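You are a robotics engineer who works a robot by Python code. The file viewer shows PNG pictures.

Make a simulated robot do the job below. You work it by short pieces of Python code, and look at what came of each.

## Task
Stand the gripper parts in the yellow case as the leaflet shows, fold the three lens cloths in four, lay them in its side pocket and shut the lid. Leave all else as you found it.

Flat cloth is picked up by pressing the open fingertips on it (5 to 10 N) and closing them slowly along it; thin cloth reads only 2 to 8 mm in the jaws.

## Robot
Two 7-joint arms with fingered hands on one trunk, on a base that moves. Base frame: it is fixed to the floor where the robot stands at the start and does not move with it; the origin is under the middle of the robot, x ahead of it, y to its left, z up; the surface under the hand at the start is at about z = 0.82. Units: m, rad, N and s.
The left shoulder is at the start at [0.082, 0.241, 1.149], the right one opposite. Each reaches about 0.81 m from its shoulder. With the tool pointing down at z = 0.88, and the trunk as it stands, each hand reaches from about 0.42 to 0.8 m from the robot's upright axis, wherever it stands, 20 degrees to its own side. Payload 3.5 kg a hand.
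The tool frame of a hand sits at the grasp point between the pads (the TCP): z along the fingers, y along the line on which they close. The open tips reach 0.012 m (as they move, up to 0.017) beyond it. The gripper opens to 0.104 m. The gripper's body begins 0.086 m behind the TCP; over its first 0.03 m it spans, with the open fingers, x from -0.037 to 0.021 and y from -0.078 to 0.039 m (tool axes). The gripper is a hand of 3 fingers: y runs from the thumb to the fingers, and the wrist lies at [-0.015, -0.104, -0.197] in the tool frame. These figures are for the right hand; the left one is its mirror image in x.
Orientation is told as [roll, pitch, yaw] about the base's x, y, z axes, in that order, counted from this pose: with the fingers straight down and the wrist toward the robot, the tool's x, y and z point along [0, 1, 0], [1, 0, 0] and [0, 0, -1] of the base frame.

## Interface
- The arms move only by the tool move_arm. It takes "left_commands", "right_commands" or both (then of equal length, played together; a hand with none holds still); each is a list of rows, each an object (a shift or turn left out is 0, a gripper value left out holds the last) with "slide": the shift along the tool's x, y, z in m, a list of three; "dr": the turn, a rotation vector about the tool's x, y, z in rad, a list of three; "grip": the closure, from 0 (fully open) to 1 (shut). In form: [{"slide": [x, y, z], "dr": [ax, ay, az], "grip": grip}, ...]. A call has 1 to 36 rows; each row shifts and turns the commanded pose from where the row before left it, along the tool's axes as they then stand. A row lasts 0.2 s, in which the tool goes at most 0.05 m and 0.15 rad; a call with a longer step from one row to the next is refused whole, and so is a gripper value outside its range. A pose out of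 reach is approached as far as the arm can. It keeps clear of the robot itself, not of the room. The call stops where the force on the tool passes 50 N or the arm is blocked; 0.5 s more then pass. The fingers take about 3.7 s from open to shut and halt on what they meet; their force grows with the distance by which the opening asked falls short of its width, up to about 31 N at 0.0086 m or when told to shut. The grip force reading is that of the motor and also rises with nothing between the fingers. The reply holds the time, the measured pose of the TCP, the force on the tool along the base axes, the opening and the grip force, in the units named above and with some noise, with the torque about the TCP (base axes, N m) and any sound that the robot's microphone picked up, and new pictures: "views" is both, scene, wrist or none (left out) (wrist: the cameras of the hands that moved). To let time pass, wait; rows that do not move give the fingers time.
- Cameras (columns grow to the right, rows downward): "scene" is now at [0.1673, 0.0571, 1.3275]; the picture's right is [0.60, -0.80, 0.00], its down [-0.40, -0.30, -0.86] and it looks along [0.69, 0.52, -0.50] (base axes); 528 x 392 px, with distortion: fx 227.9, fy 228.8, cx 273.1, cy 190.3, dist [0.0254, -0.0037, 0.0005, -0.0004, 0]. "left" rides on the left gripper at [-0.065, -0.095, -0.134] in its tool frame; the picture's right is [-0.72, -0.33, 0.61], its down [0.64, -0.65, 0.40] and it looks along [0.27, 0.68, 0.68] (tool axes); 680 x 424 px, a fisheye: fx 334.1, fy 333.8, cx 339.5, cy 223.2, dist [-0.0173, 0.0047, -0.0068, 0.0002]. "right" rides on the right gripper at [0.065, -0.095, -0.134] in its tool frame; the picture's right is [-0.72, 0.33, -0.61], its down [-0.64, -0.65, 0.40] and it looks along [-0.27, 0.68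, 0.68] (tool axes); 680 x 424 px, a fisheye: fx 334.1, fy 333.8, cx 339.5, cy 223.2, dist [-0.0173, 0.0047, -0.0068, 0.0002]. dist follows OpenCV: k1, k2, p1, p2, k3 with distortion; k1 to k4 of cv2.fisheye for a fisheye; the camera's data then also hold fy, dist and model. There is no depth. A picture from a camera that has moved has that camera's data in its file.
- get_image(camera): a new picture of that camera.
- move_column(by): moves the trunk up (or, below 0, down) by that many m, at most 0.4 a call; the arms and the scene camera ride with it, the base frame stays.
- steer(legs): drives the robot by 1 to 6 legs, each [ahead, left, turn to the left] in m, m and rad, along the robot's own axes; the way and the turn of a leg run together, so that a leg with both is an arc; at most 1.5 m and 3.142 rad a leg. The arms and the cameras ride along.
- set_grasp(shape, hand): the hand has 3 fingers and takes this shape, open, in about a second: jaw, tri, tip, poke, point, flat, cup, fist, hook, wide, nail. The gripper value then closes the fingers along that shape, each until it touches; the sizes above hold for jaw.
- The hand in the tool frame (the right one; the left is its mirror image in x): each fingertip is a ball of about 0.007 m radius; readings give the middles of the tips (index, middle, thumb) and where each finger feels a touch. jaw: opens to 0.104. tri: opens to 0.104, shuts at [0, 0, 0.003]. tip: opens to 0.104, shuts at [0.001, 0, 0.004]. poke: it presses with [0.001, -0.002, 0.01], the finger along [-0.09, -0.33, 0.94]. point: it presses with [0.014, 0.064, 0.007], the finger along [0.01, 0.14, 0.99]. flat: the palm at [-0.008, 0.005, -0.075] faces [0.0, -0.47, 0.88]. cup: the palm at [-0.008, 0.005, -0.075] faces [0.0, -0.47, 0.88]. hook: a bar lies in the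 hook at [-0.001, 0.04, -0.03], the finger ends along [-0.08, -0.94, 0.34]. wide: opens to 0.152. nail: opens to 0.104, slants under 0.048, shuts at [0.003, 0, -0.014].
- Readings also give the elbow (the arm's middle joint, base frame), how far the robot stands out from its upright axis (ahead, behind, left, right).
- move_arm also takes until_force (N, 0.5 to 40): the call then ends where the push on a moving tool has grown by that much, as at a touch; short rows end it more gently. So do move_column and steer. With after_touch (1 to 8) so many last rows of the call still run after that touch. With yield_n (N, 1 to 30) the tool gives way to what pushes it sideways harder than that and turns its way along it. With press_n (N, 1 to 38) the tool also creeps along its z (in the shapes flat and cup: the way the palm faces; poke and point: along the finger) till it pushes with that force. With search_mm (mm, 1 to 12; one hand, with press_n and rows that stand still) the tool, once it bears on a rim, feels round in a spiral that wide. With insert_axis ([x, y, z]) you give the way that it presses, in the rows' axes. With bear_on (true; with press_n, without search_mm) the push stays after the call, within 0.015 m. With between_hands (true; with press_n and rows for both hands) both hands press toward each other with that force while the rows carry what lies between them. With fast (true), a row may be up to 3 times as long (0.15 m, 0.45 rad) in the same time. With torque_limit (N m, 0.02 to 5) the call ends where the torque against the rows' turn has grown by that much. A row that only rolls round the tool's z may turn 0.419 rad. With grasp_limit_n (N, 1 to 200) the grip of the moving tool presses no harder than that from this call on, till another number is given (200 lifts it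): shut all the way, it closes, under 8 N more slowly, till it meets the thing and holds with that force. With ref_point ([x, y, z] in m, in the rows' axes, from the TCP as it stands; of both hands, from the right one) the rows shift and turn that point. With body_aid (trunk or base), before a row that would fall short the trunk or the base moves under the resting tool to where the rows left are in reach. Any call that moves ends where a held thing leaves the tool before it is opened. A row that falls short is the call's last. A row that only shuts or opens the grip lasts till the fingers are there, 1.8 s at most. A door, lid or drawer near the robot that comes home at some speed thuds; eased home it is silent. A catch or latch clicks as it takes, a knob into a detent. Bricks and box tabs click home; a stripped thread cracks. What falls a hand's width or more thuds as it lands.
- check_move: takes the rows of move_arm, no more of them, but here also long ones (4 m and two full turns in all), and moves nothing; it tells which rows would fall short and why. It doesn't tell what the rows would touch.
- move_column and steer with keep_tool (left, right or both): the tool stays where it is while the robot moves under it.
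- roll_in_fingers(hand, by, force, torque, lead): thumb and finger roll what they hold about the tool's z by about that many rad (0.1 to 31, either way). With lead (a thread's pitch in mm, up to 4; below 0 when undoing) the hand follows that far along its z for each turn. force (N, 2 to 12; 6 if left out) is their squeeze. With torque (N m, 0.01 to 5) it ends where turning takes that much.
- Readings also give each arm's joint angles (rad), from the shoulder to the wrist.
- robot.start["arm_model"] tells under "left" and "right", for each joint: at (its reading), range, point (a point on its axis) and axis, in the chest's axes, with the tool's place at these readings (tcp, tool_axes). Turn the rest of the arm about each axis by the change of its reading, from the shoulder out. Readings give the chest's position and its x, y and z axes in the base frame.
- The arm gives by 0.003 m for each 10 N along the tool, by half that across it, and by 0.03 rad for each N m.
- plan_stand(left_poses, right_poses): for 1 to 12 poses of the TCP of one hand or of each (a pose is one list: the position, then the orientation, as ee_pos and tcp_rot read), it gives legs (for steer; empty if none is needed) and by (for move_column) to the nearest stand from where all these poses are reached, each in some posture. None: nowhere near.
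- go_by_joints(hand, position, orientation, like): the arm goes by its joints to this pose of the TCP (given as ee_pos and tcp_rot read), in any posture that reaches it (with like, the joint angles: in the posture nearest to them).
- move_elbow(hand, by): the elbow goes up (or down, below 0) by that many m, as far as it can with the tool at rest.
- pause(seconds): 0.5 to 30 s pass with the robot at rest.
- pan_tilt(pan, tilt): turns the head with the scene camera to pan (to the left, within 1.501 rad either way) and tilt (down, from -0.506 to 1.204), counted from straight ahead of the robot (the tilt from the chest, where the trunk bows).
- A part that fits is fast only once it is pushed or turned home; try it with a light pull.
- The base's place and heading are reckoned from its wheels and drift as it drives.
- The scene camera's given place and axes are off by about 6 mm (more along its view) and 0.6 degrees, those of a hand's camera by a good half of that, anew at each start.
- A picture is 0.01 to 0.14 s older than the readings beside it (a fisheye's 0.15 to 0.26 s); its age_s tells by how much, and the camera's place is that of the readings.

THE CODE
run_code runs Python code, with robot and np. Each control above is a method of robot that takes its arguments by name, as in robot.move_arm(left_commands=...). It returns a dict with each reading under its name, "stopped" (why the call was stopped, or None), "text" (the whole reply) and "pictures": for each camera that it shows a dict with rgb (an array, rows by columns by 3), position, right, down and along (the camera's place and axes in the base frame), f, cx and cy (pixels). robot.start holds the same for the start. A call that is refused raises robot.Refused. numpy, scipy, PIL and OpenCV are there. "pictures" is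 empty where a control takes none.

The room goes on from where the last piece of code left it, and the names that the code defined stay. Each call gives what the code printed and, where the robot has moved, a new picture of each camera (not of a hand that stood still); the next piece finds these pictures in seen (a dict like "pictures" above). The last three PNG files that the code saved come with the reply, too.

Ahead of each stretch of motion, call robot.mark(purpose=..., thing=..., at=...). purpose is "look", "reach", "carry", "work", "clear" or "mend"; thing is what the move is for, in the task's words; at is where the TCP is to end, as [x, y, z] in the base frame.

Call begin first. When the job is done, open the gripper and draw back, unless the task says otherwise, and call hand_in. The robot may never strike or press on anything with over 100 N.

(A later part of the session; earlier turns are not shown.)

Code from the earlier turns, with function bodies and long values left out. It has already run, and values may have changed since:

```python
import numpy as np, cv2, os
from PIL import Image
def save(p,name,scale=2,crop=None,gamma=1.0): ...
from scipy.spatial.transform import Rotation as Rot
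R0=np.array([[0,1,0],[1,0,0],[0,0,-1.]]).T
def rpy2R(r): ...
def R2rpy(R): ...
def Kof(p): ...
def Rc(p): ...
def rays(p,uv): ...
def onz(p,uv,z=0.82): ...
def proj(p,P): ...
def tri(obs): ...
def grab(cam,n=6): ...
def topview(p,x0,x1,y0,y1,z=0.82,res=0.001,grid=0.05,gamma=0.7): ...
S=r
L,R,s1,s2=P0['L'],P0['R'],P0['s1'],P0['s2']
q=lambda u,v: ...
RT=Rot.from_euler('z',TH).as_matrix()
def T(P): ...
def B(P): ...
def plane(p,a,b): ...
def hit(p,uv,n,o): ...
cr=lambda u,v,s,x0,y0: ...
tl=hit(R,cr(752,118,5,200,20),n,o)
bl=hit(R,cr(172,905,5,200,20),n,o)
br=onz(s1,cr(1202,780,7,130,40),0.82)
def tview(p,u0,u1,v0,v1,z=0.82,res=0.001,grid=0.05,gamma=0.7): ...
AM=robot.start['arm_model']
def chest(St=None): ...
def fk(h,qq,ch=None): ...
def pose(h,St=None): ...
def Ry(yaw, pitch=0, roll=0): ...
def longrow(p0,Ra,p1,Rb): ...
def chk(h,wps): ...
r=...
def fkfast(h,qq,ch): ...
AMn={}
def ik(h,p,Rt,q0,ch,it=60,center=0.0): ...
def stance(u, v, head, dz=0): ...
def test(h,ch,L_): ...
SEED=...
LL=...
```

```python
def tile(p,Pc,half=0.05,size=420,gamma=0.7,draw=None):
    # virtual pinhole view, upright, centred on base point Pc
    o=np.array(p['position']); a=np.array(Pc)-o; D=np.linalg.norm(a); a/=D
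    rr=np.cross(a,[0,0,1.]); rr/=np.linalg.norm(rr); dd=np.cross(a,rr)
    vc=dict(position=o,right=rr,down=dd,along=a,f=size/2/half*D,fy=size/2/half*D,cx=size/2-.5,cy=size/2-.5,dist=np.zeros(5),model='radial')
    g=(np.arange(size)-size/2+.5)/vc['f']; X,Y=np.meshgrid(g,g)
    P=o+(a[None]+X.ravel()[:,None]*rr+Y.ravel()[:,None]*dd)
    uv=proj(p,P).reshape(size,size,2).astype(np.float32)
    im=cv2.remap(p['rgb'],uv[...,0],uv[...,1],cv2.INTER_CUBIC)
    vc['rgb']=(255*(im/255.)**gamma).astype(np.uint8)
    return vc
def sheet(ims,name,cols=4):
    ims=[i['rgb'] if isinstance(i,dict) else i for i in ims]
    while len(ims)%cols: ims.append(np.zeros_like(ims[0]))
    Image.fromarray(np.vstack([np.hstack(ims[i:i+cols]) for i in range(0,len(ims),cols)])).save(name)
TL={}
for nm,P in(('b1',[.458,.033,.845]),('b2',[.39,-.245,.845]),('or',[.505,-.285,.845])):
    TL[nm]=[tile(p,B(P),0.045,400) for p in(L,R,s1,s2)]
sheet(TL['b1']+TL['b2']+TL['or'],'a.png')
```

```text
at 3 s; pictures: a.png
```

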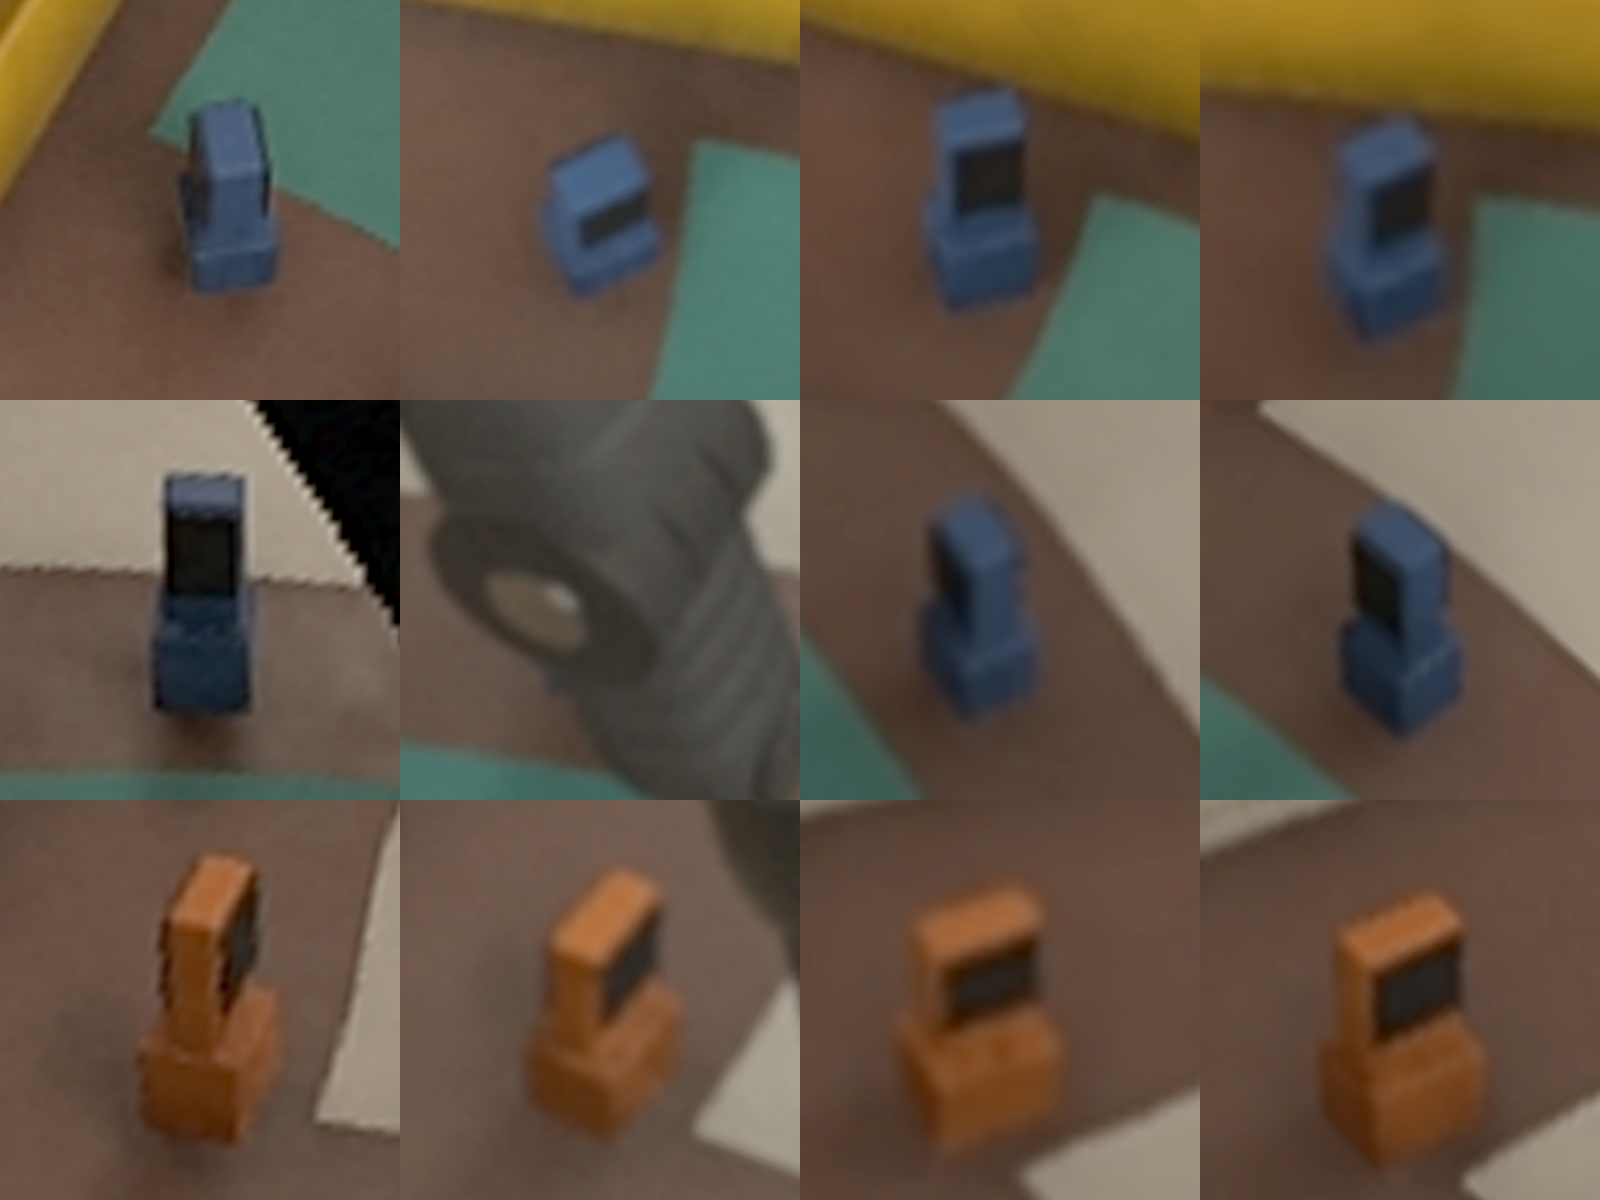

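```python
def tv(nm,i,u,v,row): return (TL[nm][i],(u-400*i,v-400*row))
print('b1'); 
for a,b in (((200,105),(622,135)),((245,100),(647,178)),((258,172),(578,207)),((214,178),(553,167))):
    X,e=tri([tv('b1',0,*a,0),tv('b1',1,*b,0)]); print(T(X),e)
print('or')
for a,b,c in (((207,857),(620,872),(1432,893)),((252,862),(660,888),(1458,917)),((213,928),(592,962),(1368,960)),((170,920),(552,940),(1340,930))):
    X,e=tri([tv('or',0,*a,2),tv('or',1,*b,2),tv('or',3,*c,2)]); print(T(X),e)
print('or base',[T(onz(*tv('or',0,*a,2))) for a in((143,1130),(240,1142),(283,1060))])
print('b2 base',[T(onz(*tv('b2',0,*a,1))) for a in((156,712),(250,712))],[T(onz(*tv('b2',3,*a,1))) for a in((1343,683),(1405,740),(1465,695))])
print('b2 top',[T(onz(*tv('b2',0,*a,1),0.876)) for a in((166,474),(243,474),(166,503),(243,503))])
print('b1 base',[T(onz(*tv('b1',0,*a,0))) for a in((193,292),(277,283))],[T(onz(*tv('b1',1,*a,0))) for a in((577,297),(660,256))])
# foam height: compare L and R top views
for nm,a,b in (('or pocket 1 back-right',(1022,538),(305,279)),('green centre',(1004,759),(104,300)),('white centre',(1082,636),(205,347)),('magenta',(1104,793),(68,392))):
    X,e=tri([(L,q(*a)),(R,q(*b))]); print(nm,T(X),e)
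a=tview(L,0.5,0.74,-0.1,0.35,z=0.85,res=0.0004,grid=0.02); b=tview(R,0.5,0.74,-0.1,0.35,z=0.85,res=0.0004,grid=0.02)
sheet([a,b],'a.png',1)
```

```text
b1
[0.4606 0.029  0.8836] [0.0008, 0.0008]
[0.4533 0.0224 0.8808] [0.0007, 0.0007]
[0.4443 0.0355 0.8797] [0.0013, 0.0013]
[0.4511 0.0419 0.8822] [0.0013, 0.0013]
or
[ 0.5055 -0.2951  0.8756] [0.0016, 0.0014, 0.003]
[ 0.495  -0.2939  0.877 ] [0.0016, 0.0016, 0.0032]
[ 0.4981 -0.2711  0.8749] [0.0016, 0.0013, 0.0028]
[ 0.508  -0.2713  0.8757] [0.001, 0.0015, 0.0024]
or base [array([ 0.5132, -0.2662,  0.82  ]), array([ 0.491, -0.268,  0.82 ]), array([ 0.4885, -0.2983,  0.82  ])]
b2 base [array([ 0.3996, -0.234 ,  0.82  ]), array([ 0.3781, -0.2347,  0.82  ])] [array([ 0.3954, -0.2319,  0.82  ]), array([ 0.3741, -0.2308,  0.82  ]), array([ 0.373 , -0.2494,  0.82  ])]
b2 top [array([ 0.3976, -0.2516,  0.876 ]), array([ 0.3807, -0.2521,  0.876 ]), array([ 0.3971, -0.2417,  0.876 ]), array([ 0.3805, -0.2423,  0.876 ])]
b1 base [array([0.4537, 0.0448, 0.82  ]), array([0.4372, 0.0338, 0.82  ])] [array([0.4407, 0.0352, 0.82  ]), array([0.4541, 0.0177, 0.82  ])]
or pocket 1 back-right [0.6841 0.1205 0.8533] [0.0021, 0.0021]
green centre [0.6153 0.235  0.8491] [0.0018, 0.0018]
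white centre [0.6138 0.1551 0.8496] [0.0012, 0.0012]
magenta [0.5516 0.2196 0.851 ] [0.0014, 0.0014]
at 3 s; pictures: a.png
```

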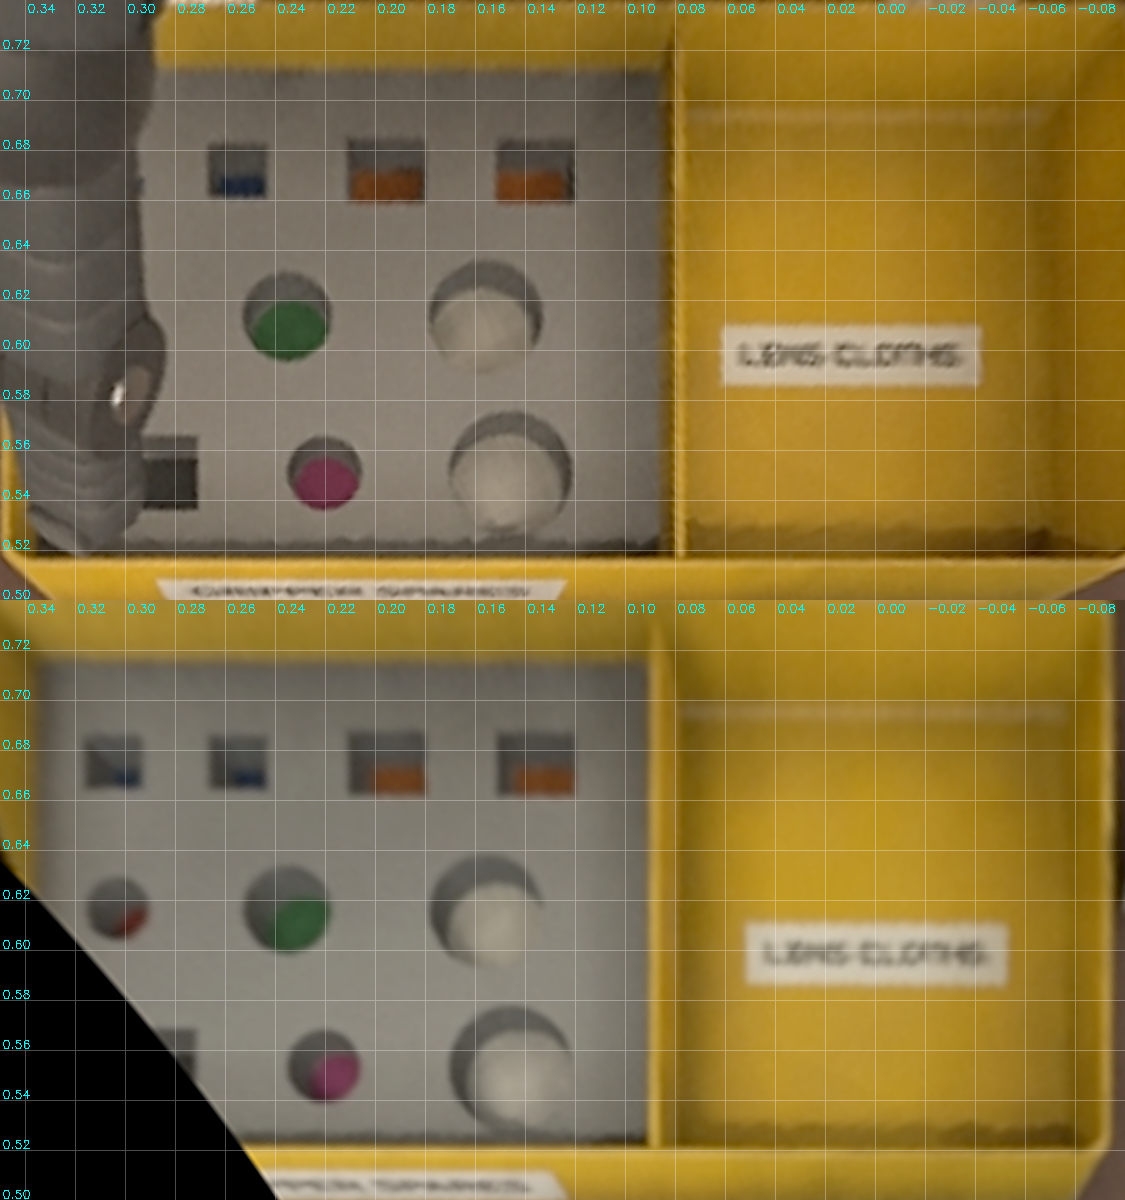

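```python
LL=[('b1',[.451,.032,.868],36),('b1 hi',[.451,.032,.95],36),('b2',[.388,-.244,.868],-91),('or',[.501,-.283,.865],-7),('pb',[.674,.305,.875],0),('po',[.673,.135,.875],0)]
for dz in(0,0.08,0.16):
    print('dz',dz); test('left',stance(0,0,-22.8,dz),LL)
r=robot.plan_stand(left_poses=[list(map(float,B(P)))+list(map(float,R2rpy(Ry(y)))) for _,P,y in LL]); print(r['text'])
```

```text
dz 0
left b1 err 0.000 mg 0.01 [ 1.65  0.64 -1.8   2.3   1.04 -2.    2.67] elb [0.47 0.23 1.12]
left b1 hi err 0.000 mg 0.06 [ 1.98  0.64 -1.82  2.34  1.36 -1.95  2.68] elb [0.46 0.24 1.2 ]
left b2 err 0.000 mg 0.66 [ 1.24  0.26 -1.27  1.77  0.99 -1.17  0.2 ] elb [0.44 0.13 1.01]
left or err 0.000 mg 0.29 [ 1.38 -0.11 -1.37  1.23  0.49 -1.64  1.5 ] elb [0.4  0.02 1.05]
left pb err 0.000 mg 0.82 [ 0.88  1.49 -0.9   1.7   1.04 -0.88  0.79] elb [0.33 0.45 1.13]
left po err 0.000 mg 0.72 [ 1.12  1.09 -1.01  1.79  0.74 -1.29  1.08] elb [0.4  0.37 1.07]
dz 0.08
left b1 err 0.000 mg 0.01 [ 1.3   0.64 -1.71  2.16  0.7  -2.    2.56] elb [0.44 0.24 1.11]
left b1 hi err 0.000 mg 0.01 [ 1.66  0.64 -1.8   2.3   1.05 -1.99  2.68] elb [0.47 0.23 1.2 ]
left b2 err 0.000 mg 0.65 [ 1.1   0.25 -1.32  1.65  0.89 -1.02  0.11] elb [0.41 0.14 1.06]
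left or err 0.000 mg 0.25 [ 1.22 -0.15 -1.39  1.08  0.35 -1.48  1.51] elb [0.38 0.02 1.09]
left pb err 0.000 mg 0.93 [ 0.87  1.4  -1.09  1.58  0.89 -0.7   0.9 ] elb [0.34 0.44 1.18]
left po err 0.000 mg 0.83 [ 0.97  1.03 -1.04  1.68  0.6  -1.13  1.14] elb [0.39 0.36 1.12]
dz 0.16
left b1 err 0.000 mg 0.03 [ 0.75  0.58 -1.3   1.96  0.19 -1.97  2.19] elb [0.37 0.26 1.09]
left b1 hi err 0.000 mg 0.00 [ 1.3   0.64 -1.71  2.17  0.7  -2.01  2.56] elb [0.45 0.24 1.19]
left b2 err 0.000 mg 0.61 [ 0.98  0.21 -1.36  1.45  0.83 -0.85 -0.  ] elb [0.39 0.14 1.11]
left or err 0.000 mg 0.16 [ 1.1  -0.24 -1.4   0.79  0.23 -1.25  1.51] elb [0.34 0.01 1.14]
left pb err 0.000 mg 1.12 [ 0.87  1.26 -1.26  1.39  0.75 -0.53  1.02] elb [0.35 0.41 1.22]
left po err 0.000 mg 1.02 [ 0.84  0.91 -1.04  1.49  0.46 -0.96  1.17] elb [0.38 0.34 1.16]
legs: [[0.0, -0.075, 0.0]]
by: 0.0
at 3 s; pictures: scene
```

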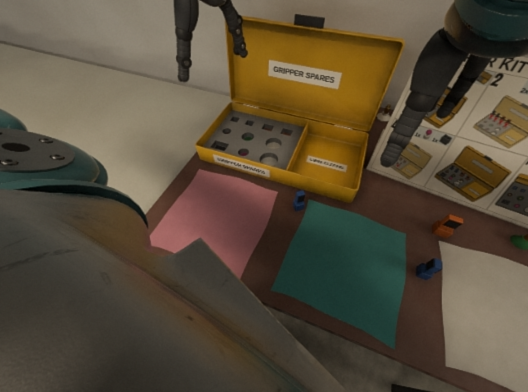

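```python
def Rh(yaw,roll=0,pitch=0):
    # yaw in the table frame (deg); roll about the pinch line (tool y); pitch about tool x
    return Ry(yaw)@Rot.from_euler('yx',np.radians([roll,pitch])).as_matrix()
for ro in(-20,0,20):
    print(ro,T(Rh(0,ro)@np.array([0.015,-0.104,-0.197])))
W=lambda P,R_:(B(P),R_)
for ro in(0,-15,-25):
    wp=[W([.56,.2,1.0],Rh(0)),W([.674,.255,.93],Rh(0)),W([.50,.07,.95],Rh(25,ro)),W([.451,.032,.93],Rh(36,ro)),W([.451,.032,.868],Rh(36,ro)),W([.451,.032,.95],Rh(36,ro)),W([.674,.305,.95],Rh(0,ro)),W([.674,.305,.875],Rh(0,ro))]
    print(ro,chk('left',wp)['text'][:400])
```

```text
-20 [-0.104   0.0815  0.18  ]
0 [-0.104  0.015  0.197]
20 [-0.104  -0.0533  0.1902]
0 left hand would fall short: row 6 (row 6: the arm would meet the other arm; short by 0.006 m and 0.0 rad; another posture of the arm reaches the last pose; with body_aid the robot looks for a place from which the rows are in reach)
left fingertips at the last pose, as now bent (base frame): [[0.559, 0.559, 0.872], [0.553, 0.575, 0.871], [0.449, 0.52, 0.873]]
-15 left hand would fall short: row 4, 6, 7 (row 4: joint 4, 6 at its end (1 is at the shoulder); short by 0.066 m and 0.192 rad; another posture of the arm reaches the last pose; with body_aid the robot looks for a place from which the rows are in reach)
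left fingertips at the last pose, as now bent (base frame): [[0.559, 0.559, 0.874], [0.554, 0.574, 0.868], [0.449, 0.519, 0.873]]
-25 left hand would fall short: row 3, 4, 5, 6, 7 (row 3: joint 4 at its end (1 is at the shoulder); short by 0.04 m and 0.105 rad; another posture of the arm reaches the last pose; with body_aid the robot looks for a place from which the rows are in reach)
left fingertips at the last pose, as now bent (base frame): [[0.559, 0.559, 0.875], [0.554, 0.573, 0.867], [0.449, 0.519, 0.873]]
at 3 s; pictures: scene
```

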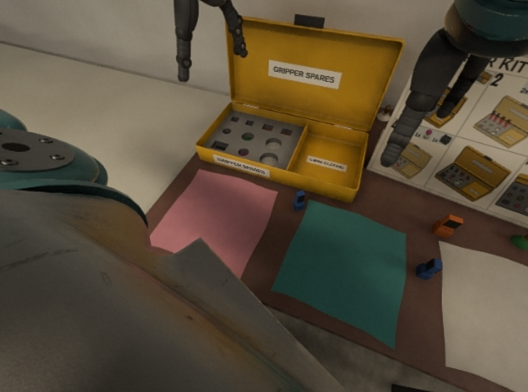

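```python
GR={'left':0.0,'right':0.0}
def g_of(op): return float(np.clip(1-op/0.104,0,1))
def densify(p0,Ra,wps,blend=0.04,n=30):
    Ps=[np.array(p0,float)]+[np.array(w[0],float) for w in wps]; Rs=[Ra]+[w[1] for w in wps]
    def lerp(i,t):
        return Ps[i]+(Ps[i+1]-Ps[i])*t, Rs[i]@Rot.from_rotvec(Rot.from_matrix(Rs[i].T@Rs[i+1]).as_rotvec()*t).as_matrix()
    m=len(Ps)-1; ln=[max(np.linalg.norm(Ps[i+1]-Ps[i]),1e-6) for i in range(m)]
    bl=[0]+[min(blend,0.45*ln[i],0.45*ln[i+1]) for i in range(m-1)]+[0]
    out=[]
    mix=lambda A,Bb,t:(A[0]+(Bb[0]-A[0])*t,A[1]@Rot.from_rotvec(Rot.from_matrix(A[1].T@Bb[1]).as_rotvec()*t).as_matrix())
    for i in range(m):
        a=bl[i]/ln[i]; b=1-bl[i+1]/ln[i]
        for t in np.linspace(a,b,n): out.append(lerp(i,t))
        if i<m-1:
            A=lerp(i,b); C=lerp(i+1,bl[i+1]/ln[i+1]); M=(Ps[i+1],Rs[i+1])
            for t in np.linspace(0,1,12)[1:-1]: out.append(mix(mix(A,M,t),mix(M,C,t),t))
    return out
def cost(D,v,w):
    c=[0]
    for (p,Ra),(p1,Rb) in zip(D[:-1],D[1:]):
        c.append(c[-1]+max(np.linalg.norm(p1-p)/v,np.linalg.norm(Rot.from_matrix(Ra.T@Rb).as_rotvec())/w,1e-9))
    return np.array(c)
def profile(n,ease=True):
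    w=np.ones(n)
    if ease and n>=4: w[0]=0.6; w[-1]=0.4; w[-2]=0.8
    return np.cumsum(w)/w.sum()
def plan(spec,v=0.042,w=0.13,blend=0.04,nmin=1,ease=True,start=None):
    Ds={h:densify(*((start or {}).get(h) or pose(h)),s['wps'],blend) for h,s in spec.items()}
    Cs={h:cost(Ds[h],v,w) for h in spec}
    tot=max(c[-1] for c in Cs.values()); n=max(nmin,int(np.ceil(tot)))
    while np.diff(np.r_[0,profile(n,ease)]).max()*tot>1.0001: n+=1
    rows={}; poses={}
    for h,s in spec.items():
        D,c=Ds[h],Cs[h]; p,Ra=D[0]; rows[h]=[]; poses[h]=[]
        for k,t in enumerate(profile(n,ease)*c[-1]):
            i=min(max(np.searchsorted(c,t)-1,0),len(D)-2); f=np.clip((t-c[i])/(c[i+1]-c[i]),0,1)
            p1=D[i][0]+(D[i+1][0]-D[i][0])*f; Rb=D[i][1]@Rot.from_rotvec(Rot.from_matrix(D[i][1].T@D[i+1][1]).as_rotvec()*f).as_matrix()
            row=longrow(p,Ra,p1,Rb)
            if s.get('grip') is not None and k>=s.get('gfrom',0)*n: row['grip']=float(s['grip'])
            rows[h].append(row); poses[h].append((p1,Rb)); p,Ra=p1,Rb
    return rows,poses
def brief(r,hs=('left','right')):
    print('t',r.get('time_s'),'stopped:',r['stopped'])
    for h in hs:
        p,Rr=pose(h,r); e=np.degrees(Rot.from_matrix(RT.T@Rr@R0.T).as_euler('xyz'))
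        print(h,'T',T(p).round(4),'rpy',e.round(1),'F',r[h+'_ft_force'],'op',r[h+'_opening'],'gf',r[h+'_grasp_force'],'q',np.round(r[h+'_joint angles'],2))
    known=('time_s','left_ee','left_tcp','left_ft','left_mom','left_open','left_grasp','left_shape','left_fingertips','left_joint','left_elbow','right_ee','right_tcp','right_ft','right_mom','right_open','right_grasp','right_shape','right_fingertips','right_joint','right_elbow','trunk travel','robot x','stands out','chest ','head pan')
    for l in r['text'].split('\n'):
        if not l.startswith(known): print('  >',l)
def check(rows):
    n=len(next(iter(rows.values())))
    if n>36: print('rows',n,'> 36'); return False
    r=robot.check_move(**{h+'_commands':v for h,v in rows.items()})
    bad='short' in r['text'] and 'would fall short' in r['text']
    print('check(%d rows):'%n,' | '.join(l for l in r['text'].split('\n') if 'fingertips' not in l)); return not bad
def run(rows,**kw):
    global S
    r=robot.move_arm(**{h+'_commands':v for h,v in rows.items()},**kw); S=r; brief(r,tuple(rows)); return r
def go(left=None,right=None,v=0.042,w=0.13,blend=0.04,nmin=1,dry=False,ease=True,**kw):
    spec={h:s for h,s in(('left',left),('right',right)) if s}
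    rows,poses=plan(spec,v,w,blend,nmin,ease)
    ok=check(rows)
    if ok and not dry: return run(rows,**kw)
    if not ok: print('NOT RUN')
def mark(purpose,thing,P): robot.mark(purpose=purpose,thing=thing,at=[float(x) for x in B(P)])
mv=dict(left=dict(wps=[W([.52,.05,1.05],Rh(-15)),W([.49,-.275,.96],Rh(-7))],grip=g_of(0.04)),
        right=dict(wps=[W([.43,-.35,1.09],Rh(-15)),W([.42,-.60,1.0],Rh(-15))],grip=g_of(0.04)))
go(**mv,dry=True)
```

```text
check(14 rows): every row is in reach
at 3 s; pictures: scene
```

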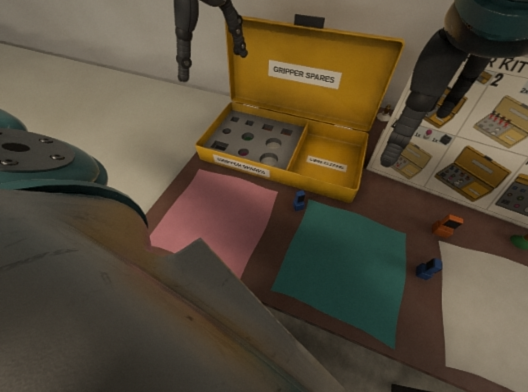

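```python
mark('reach','orange gripper finger',[.49,-.275,.96])
go(**mv)
LOG=[]
def look(cam,n=6,name=None):
    p=grab(cam,n); p['name']=name or '%s%d'%(cam[0],len(LOG)); p['cam']=cam
    if cam!='scene': p['tool']=pose(cam)
    LOG.append(p); return p
L1=look('left'); R1=look('right')
save(L1,'a.png',2.5,gamma=0.7); save(R1,'b.png',2.5,gamma=0.7)
```

```text
check(14 rows): every row is in reach
t 8.0 stopped: None
left T [ 0.4896 -0.2749  0.9598] rpy [ 0.   0.2 -7.1] F [0.3, 0.5, -0.2] op 0.0403 gf 0.0 q [ 1.79 -0.06 -1.6   1.35  0.98 -1.62  1.67]
right T [ 0.4189 -0.6002  1.0004] rpy [  0.    0.  -15.1] F [-0.1, 0.3, 0.1] op 0.0405 gf 0.0 q [ 1.82  1.08 -1.52  1.44 -1.71  1.06 -2.88]
  > left joints allow a turn about the tool's z of: [2.269, -0.698]
  > right joints allow a turn about the tool's z of: [2.094, 0.0]
at 8 s; pictures: scene, right, left, a.png, b.png
```

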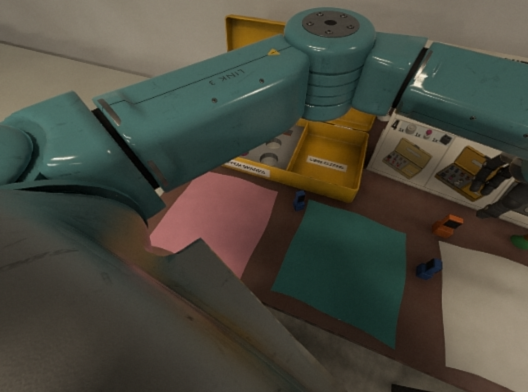

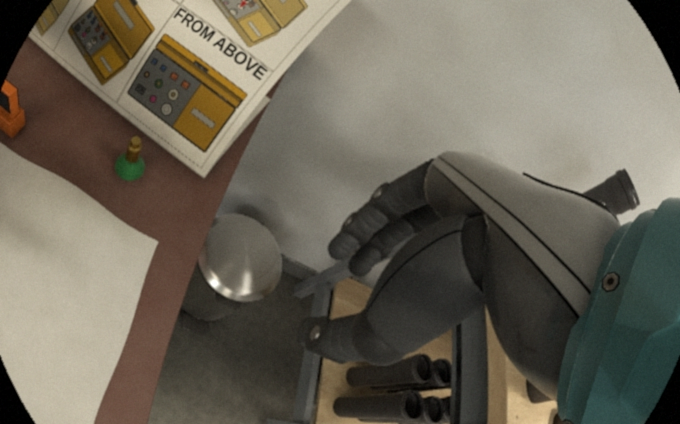

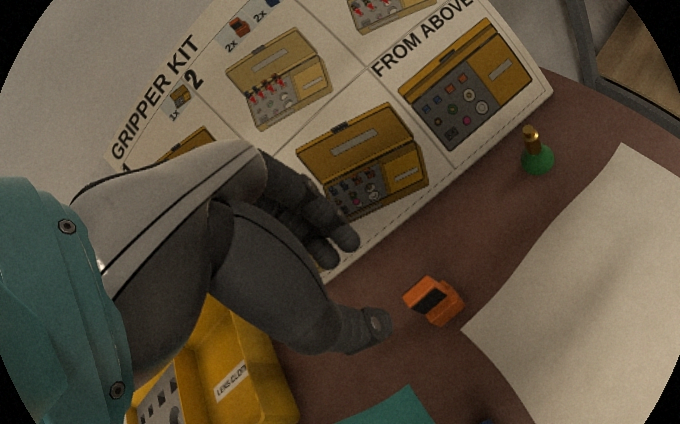

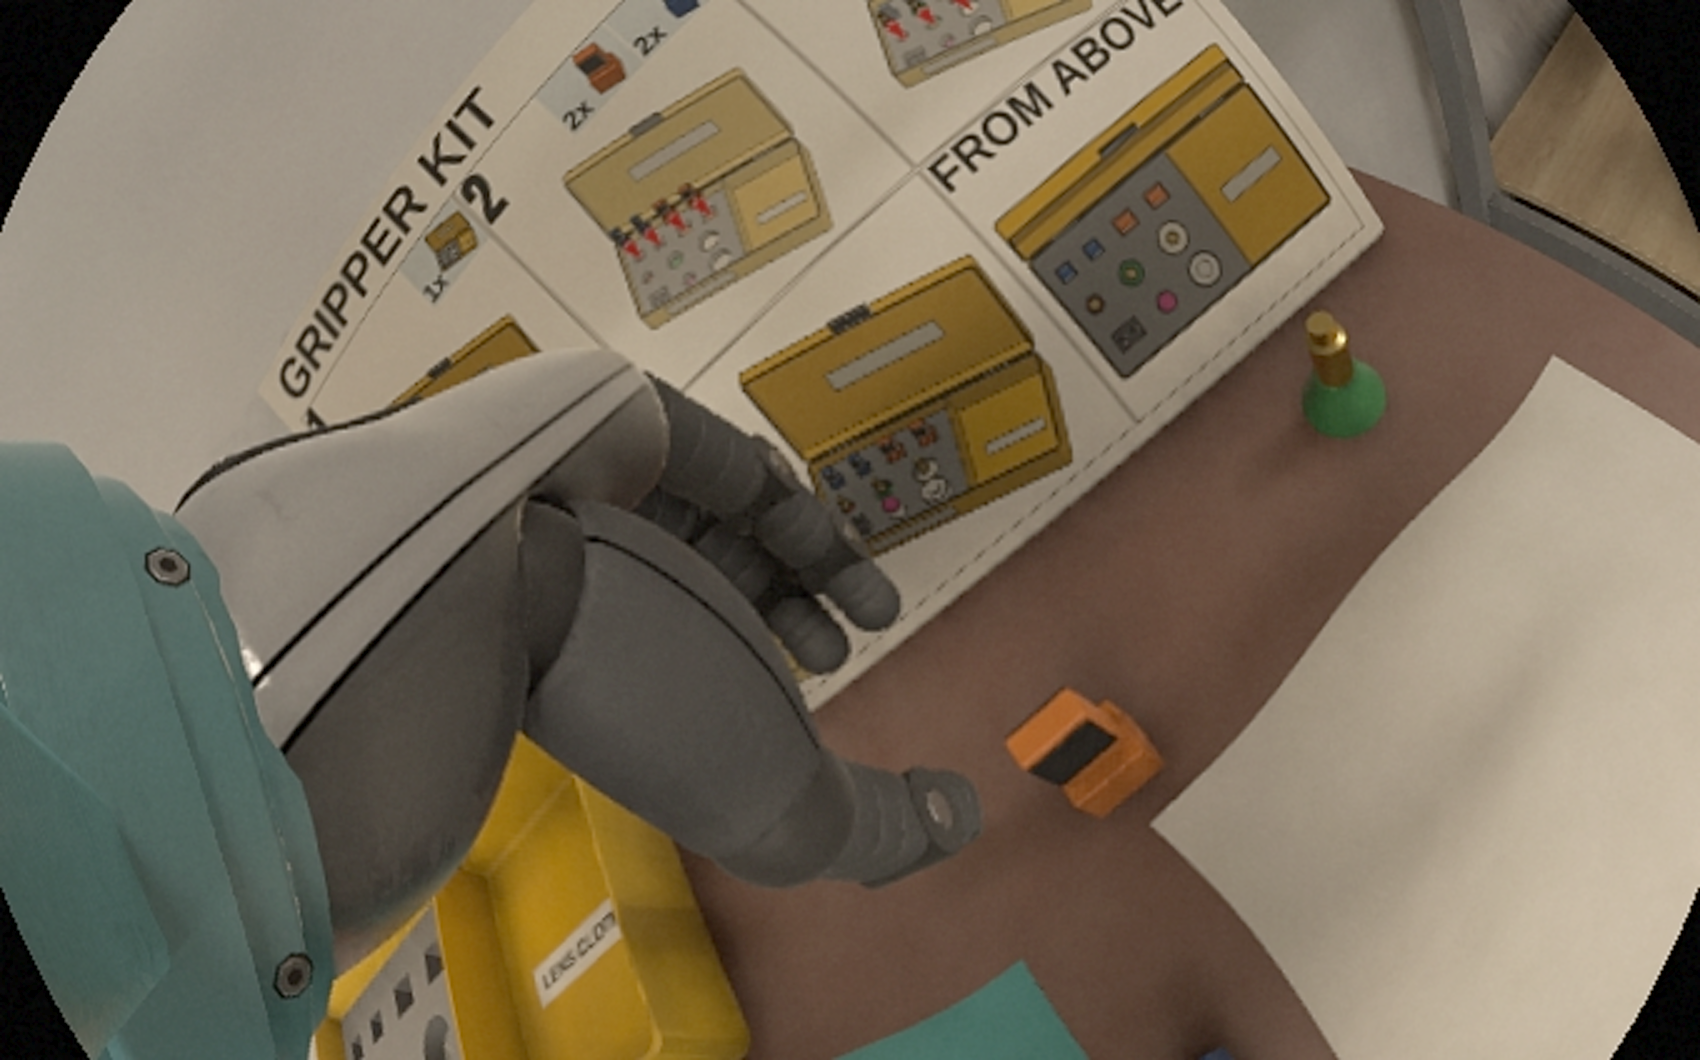

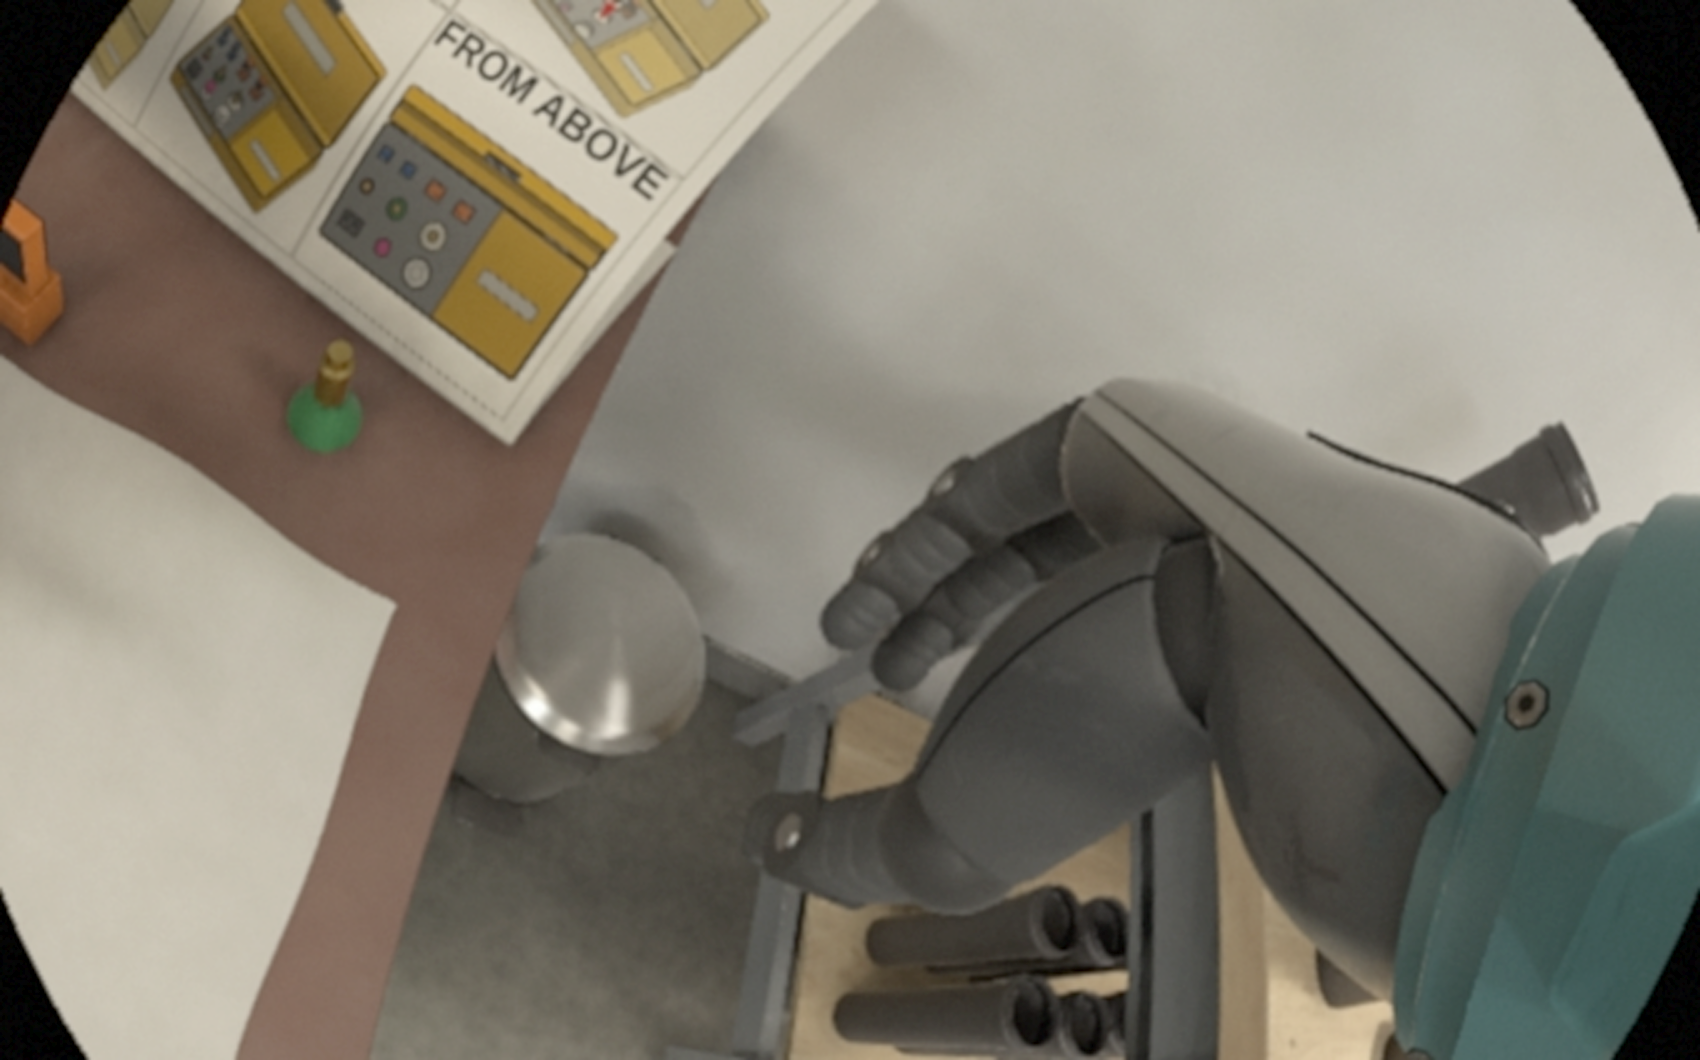

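```python
print('skirting foot',T(onz(R1,q(706,675),0)),T(onz(R1,q(760,703),0)))
print('bin top',T(onz(R1,q(600,640),0.45)))
for z in(0.6,0.7,0.75,0.8,0.9):
    print(z,T(onz(s2,q(5,107),z)),T(onz(s2,q(570,237),z)),T(onz(L,q(540,1055),z)),T(onz(L,q(672,828),z)))
def planeview(p,o,ex,ey,W_,H_,res=0.0003,gamma=0.8):
    X,Y=np.meshgrid(np.arange(0,W_,res),np.arange(H_,0,-res))
    P=o+X.ravel()[:,None]*ex+Y.ravel()[:,None]*ey
    uv=proj(p,P).reshape(X.shape+(2,)).astype(np.float32)
    im=cv2.remap(p['rgb'],uv[...,0],uv[...,1],cv2.INTER_CUBIC); return (255*(im/255.)**gamma).astype(np.uint8)
ex=(br-bl); ex[2]=0; ex/=np.linalg.norm(ex); ey=tl-bl; ey-=ex*(ey@ex); ey/=np.linalg.norm(ey)
Image.fromarray(planeview(L1,bl-ey*0.02,ex,ey,0.43,0.31,gamma=0.65)).save('a.png')
save(L,'b.png',4,crop=(150,260,520,424),gamma=0.6)
```

```text
skirting foot [ 0.9524 -1.0006  0.    ] [ 0.9469 -1.1091  0.    ]
bin top [ 0.6962 -0.6929  0.45  ]
0.6 [1.1242 2.2412 0.6   ] [1.1216 0.6017 0.6   ] [1.0713 0.9791 0.6   ] [1.0877 0.5688 0.6   ]
0.7 [0.984  1.9155 0.7   ] [0.9817 0.5133 0.7   ] [0.9635 0.8575 0.7   ] [0.9774 0.5107 0.7   ]
0.75 [0.9139 1.7526 0.75  ] [0.9118 0.4691 0.75  ] [0.9096 0.7967 0.75  ] [0.9222 0.4817 0.75  ]
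0.8 [0.8437 1.5898 0.8   ] [0.8419 0.4249 0.8   ] [0.8557 0.7359 0.8   ] [0.8671 0.4527 0.8   ]
0.9 [0.7035 1.2641 0.9   ] [0.702  0.3365 0.9   ] [0.748  0.6143 0.9   ] [0.7568 0.3946 0.9   ]
at 8 s; pictures: a.png, b.png
```

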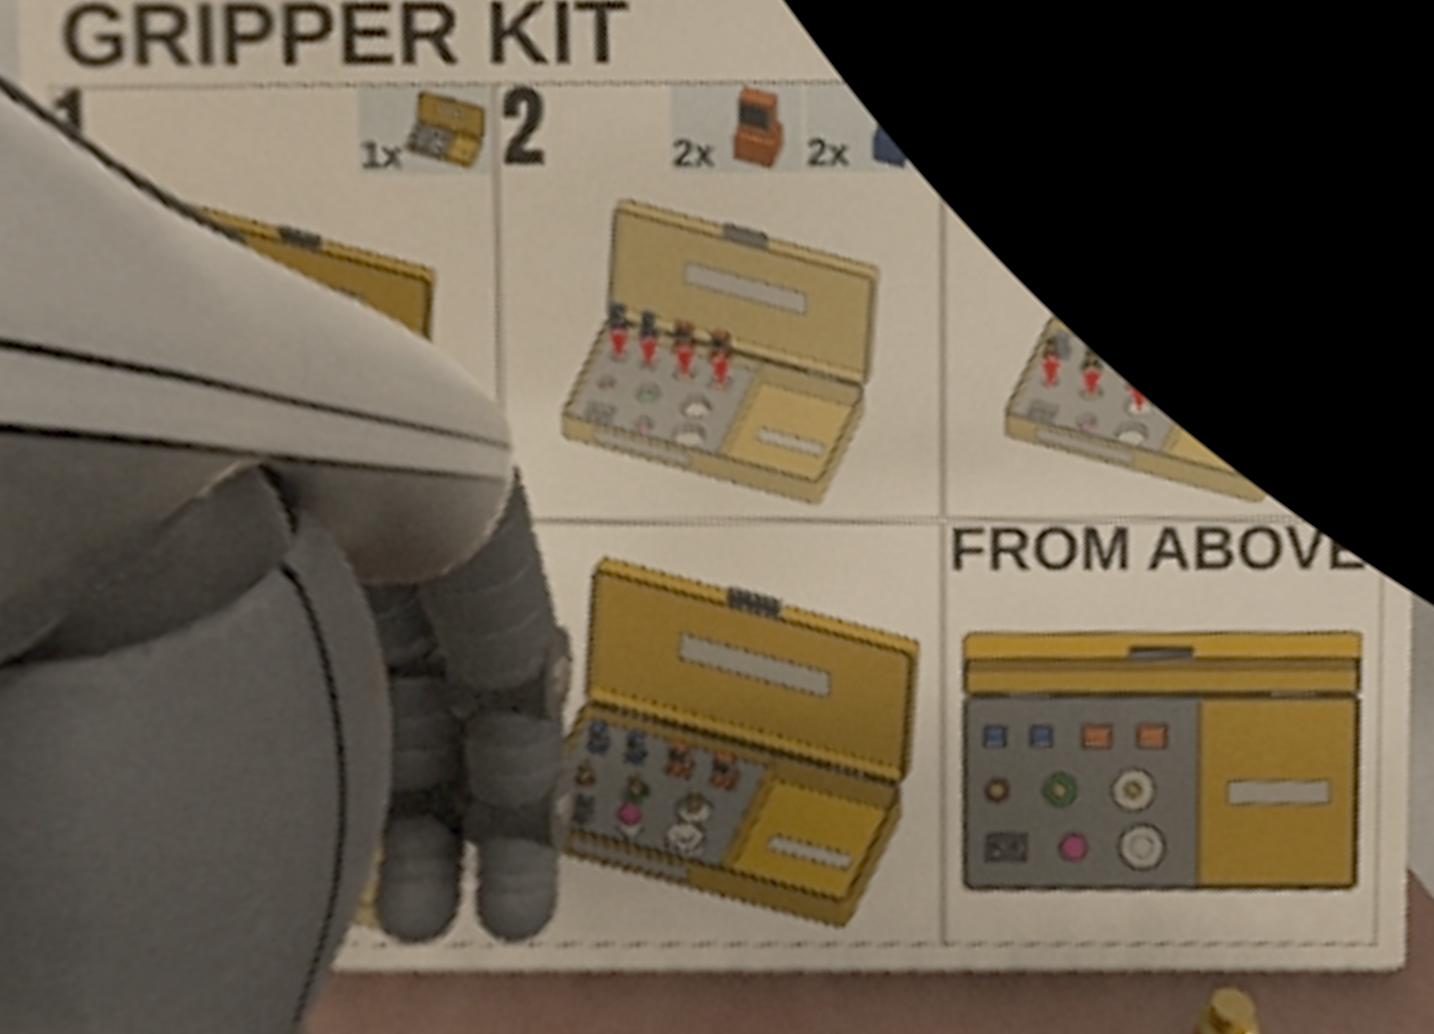

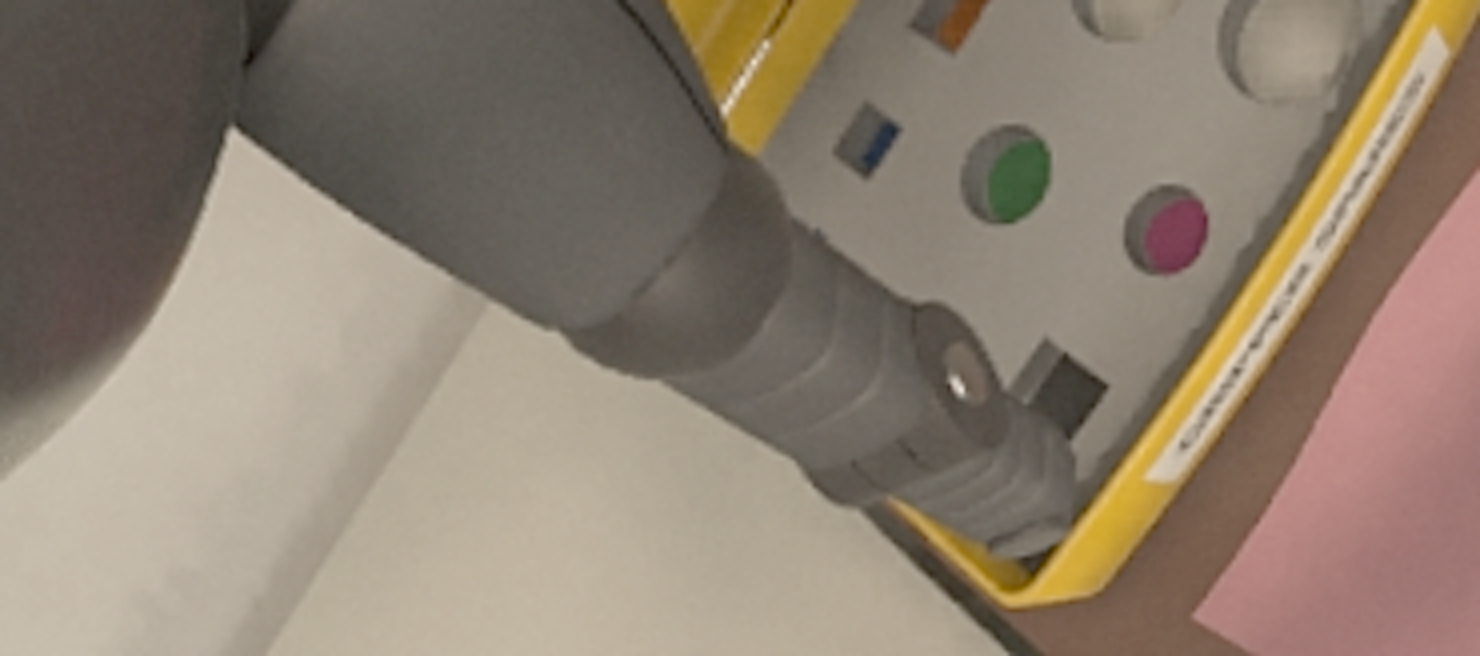

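```python
def tips(h,St=None):
    St=St or S; p,Rr=pose(h,St); return np.array(St[h+'_fingertips'])@Rr.T+p
def ball(vc,P,r=0.007,col=(0,255,0)):
    c=proj(vc,P); D=np.linalg.norm(P-vc['position'])
    cv2.circle(vc['rgb'],tuple(int(round(x*16)) for x in c),int(16*r/D*vc['f']),col,1,cv2.LINE_AA,4)
def line(vc,A,Bb,col=(0,255,0)):
    uv=proj(vc,np.linspace(A,Bb,6)); cv2.polylines(vc['rgb'],[np.round(uv*16).astype(np.int32)],False,col,1,cv2.LINE_AA,4)
def rect(c,yaw,du,dv,z):
    a=np.radians(yaw); e1=np.array([np.cos(a),np.sin(a),0]); e2=np.array([-np.sin(a),np.cos(a),0]); c=np.array([c[0],c[1],z])
    return B([c+e1*du/2*i+e2*dv/2*j for i,j in((1,1),(1,-1),(-1,-1),(-1,1))])
def box(vc,c,yaw,du,dv,z0,z1,col=(0,255,0)):
    A=rect(c,yaw,du,dv,z0); C=rect(c,yaw,du,dv,z1)
    for i in range(4): line(vc,A[i],A[i-1],col); line(vc,C[i],C[i-1],col); line(vc,A[i],C[i],col)
a=tile(L1,tips('left').mean(0),0.035,700,0.6)
for t in tips('left'): ball(a,t)
b=tile(L1,B([.501,-.283,.848]),0.035,700)
TO=tile(L1,B([.501,-.283,.848]),0.035,700)
box(b,[.501,-.283],-7,.021,.028,.82,.84); box(b,[.501,-.283],-7,.011,.024,.84,.876,(0,255,255))
sheet([a,b,TO],'a.png',3)
print(S['left_fingertips'])
```

```text
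[[-0.0059, 0.0269, 0.004], [0.011, 0.0274, 0.0039], [-0.0003, -0.0261, 0.0028]]
at 8 s; pictures: none, as the robot has not moved
```

View /workdir/runs/start0/a.png

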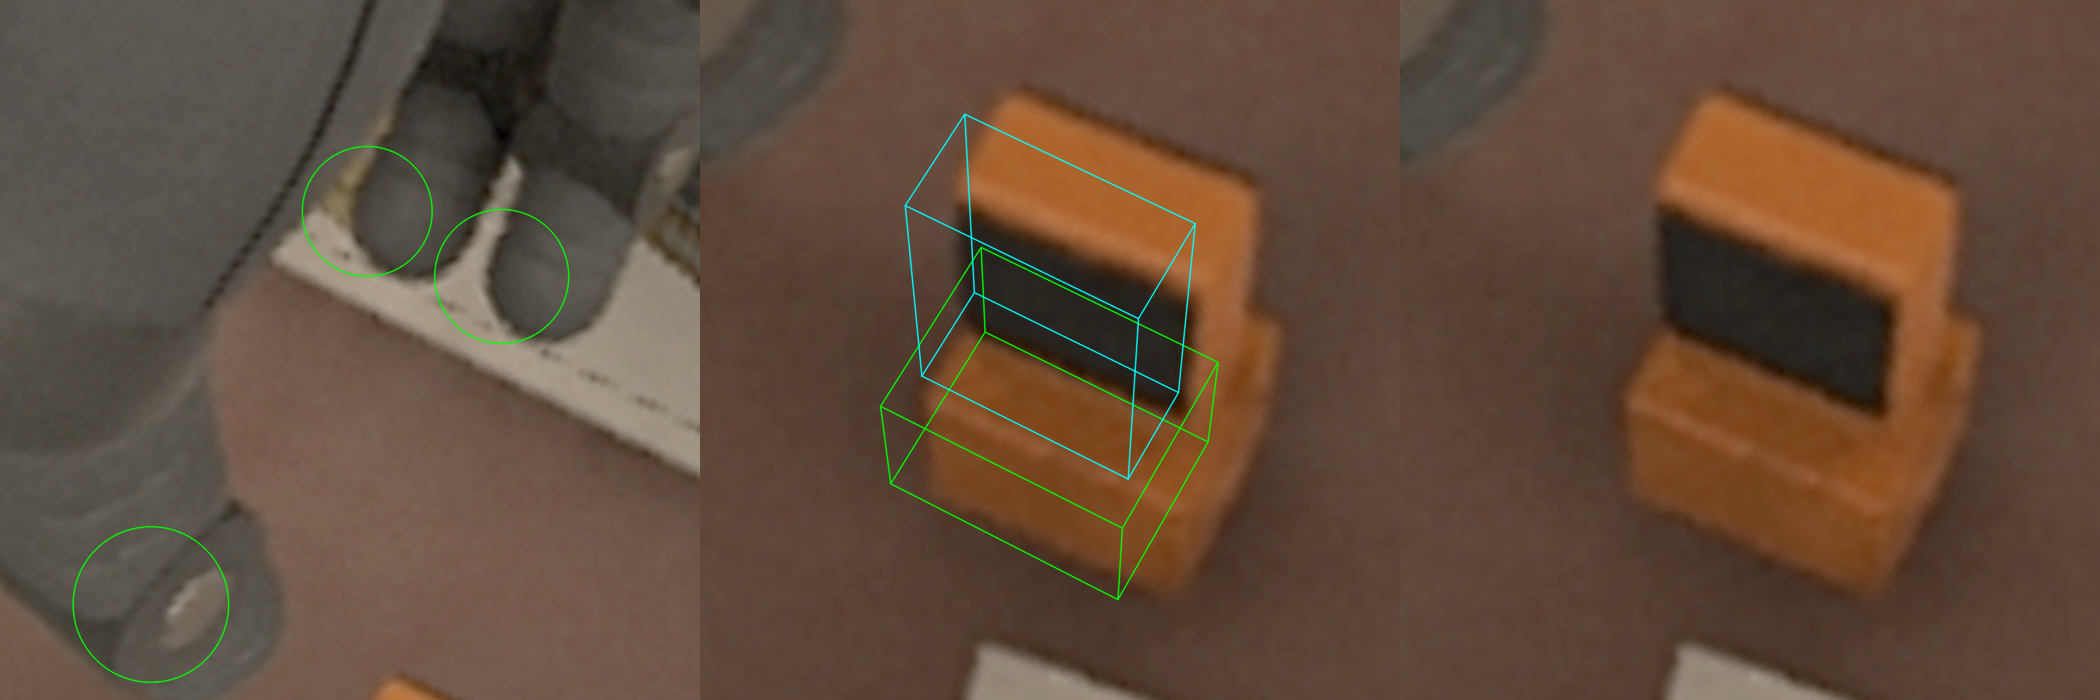

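```python
for nm,p,cam in(('L',L,'left'),('R',R,'right'),('s1',s1,'scene'),('s2',s2,'scene')):
    p['name']=nm; p['cam']=cam
    if cam!='scene': p['tool']=pose(cam,robot.start); p['tips']=tips(cam,robot.start)
L1['tips']=tips('left'); R1['tips']=tips('right'); L1['name']='L1'; R1['name']='R1'
def visible(p,P,m=6):
    uv=proj(p,P); h,w=p['rgb'].shape[:2]
    return m<uv[0]<w-m and m<uv[1]<h-m and p['rgb'][int(uv[1]),int(uv[0])].sum()>25
def label(vc,txt):
    im=vc['rgb']; n=im.shape[0]
    for k in range(0,n,50):
        cv2.line(im,(k,0),(k,6),(0,255,255),1); cv2.line(im,(0,k),(6,k),(0,255,255),1)
    cv2.putText(im,txt,(8,20),0,0.5,(255,255,0),1,cv2.LINE_AA); return vc
FE={'A':[.469,-.213,.821],'B':[.478,-.281,.821],'C':[.474,-.505,.821],'D':[.483,.012,.821],'E':[.478,.092,.821]}
PIC=[L,L1,R,R1,s1,s2]
def subpix(p,P,half=0.012):
    # corner of a flat thing, refined in a top view
    res=0.0002; Pt=T(P); im=tview(p,Pt[0]-half,Pt[0]+half,Pt[1]-half,Pt[1]+half,z=Pt[2],res=res,grid=0,gamma=1)
    return im
ims=[]
for k,P in FE.items():
    for p in PIC:
        im=tview(p,P[0]-.02,P[0]+.01999,P[1]-.02,P[1]+.01999,z=P[2],res=0.0002,grid=0)
        if not visible(p,B(P)): im[:]=0
        ims.append(label({'rgb':im},k+' '+p['name']))
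sheet(ims,'a.png',6)
ims=[]
for p in(L,L1,R,R1):
    vc=tile(p,p['tips'][:2].mean(0),0.02,400,0.6); p['tt']=dict(vc)
    for t in p['tips'][:2]: ball(vc,t)
    ims.append(label(vc,p['name'])); print(p['name'],proj(vc,p['tips'][:2]).round(0))
sheet(ims,'b.png',4)
```

```text
L [[270. 227.]
 [131. 173.]]
L1 [[273. 231.]
 [128. 169.]]
R [[123. 223.]
 [274. 176.]]
R1 [[126. 227.]
 [271. 173.]]
at 8 s; pictures: a.png, b.png
```

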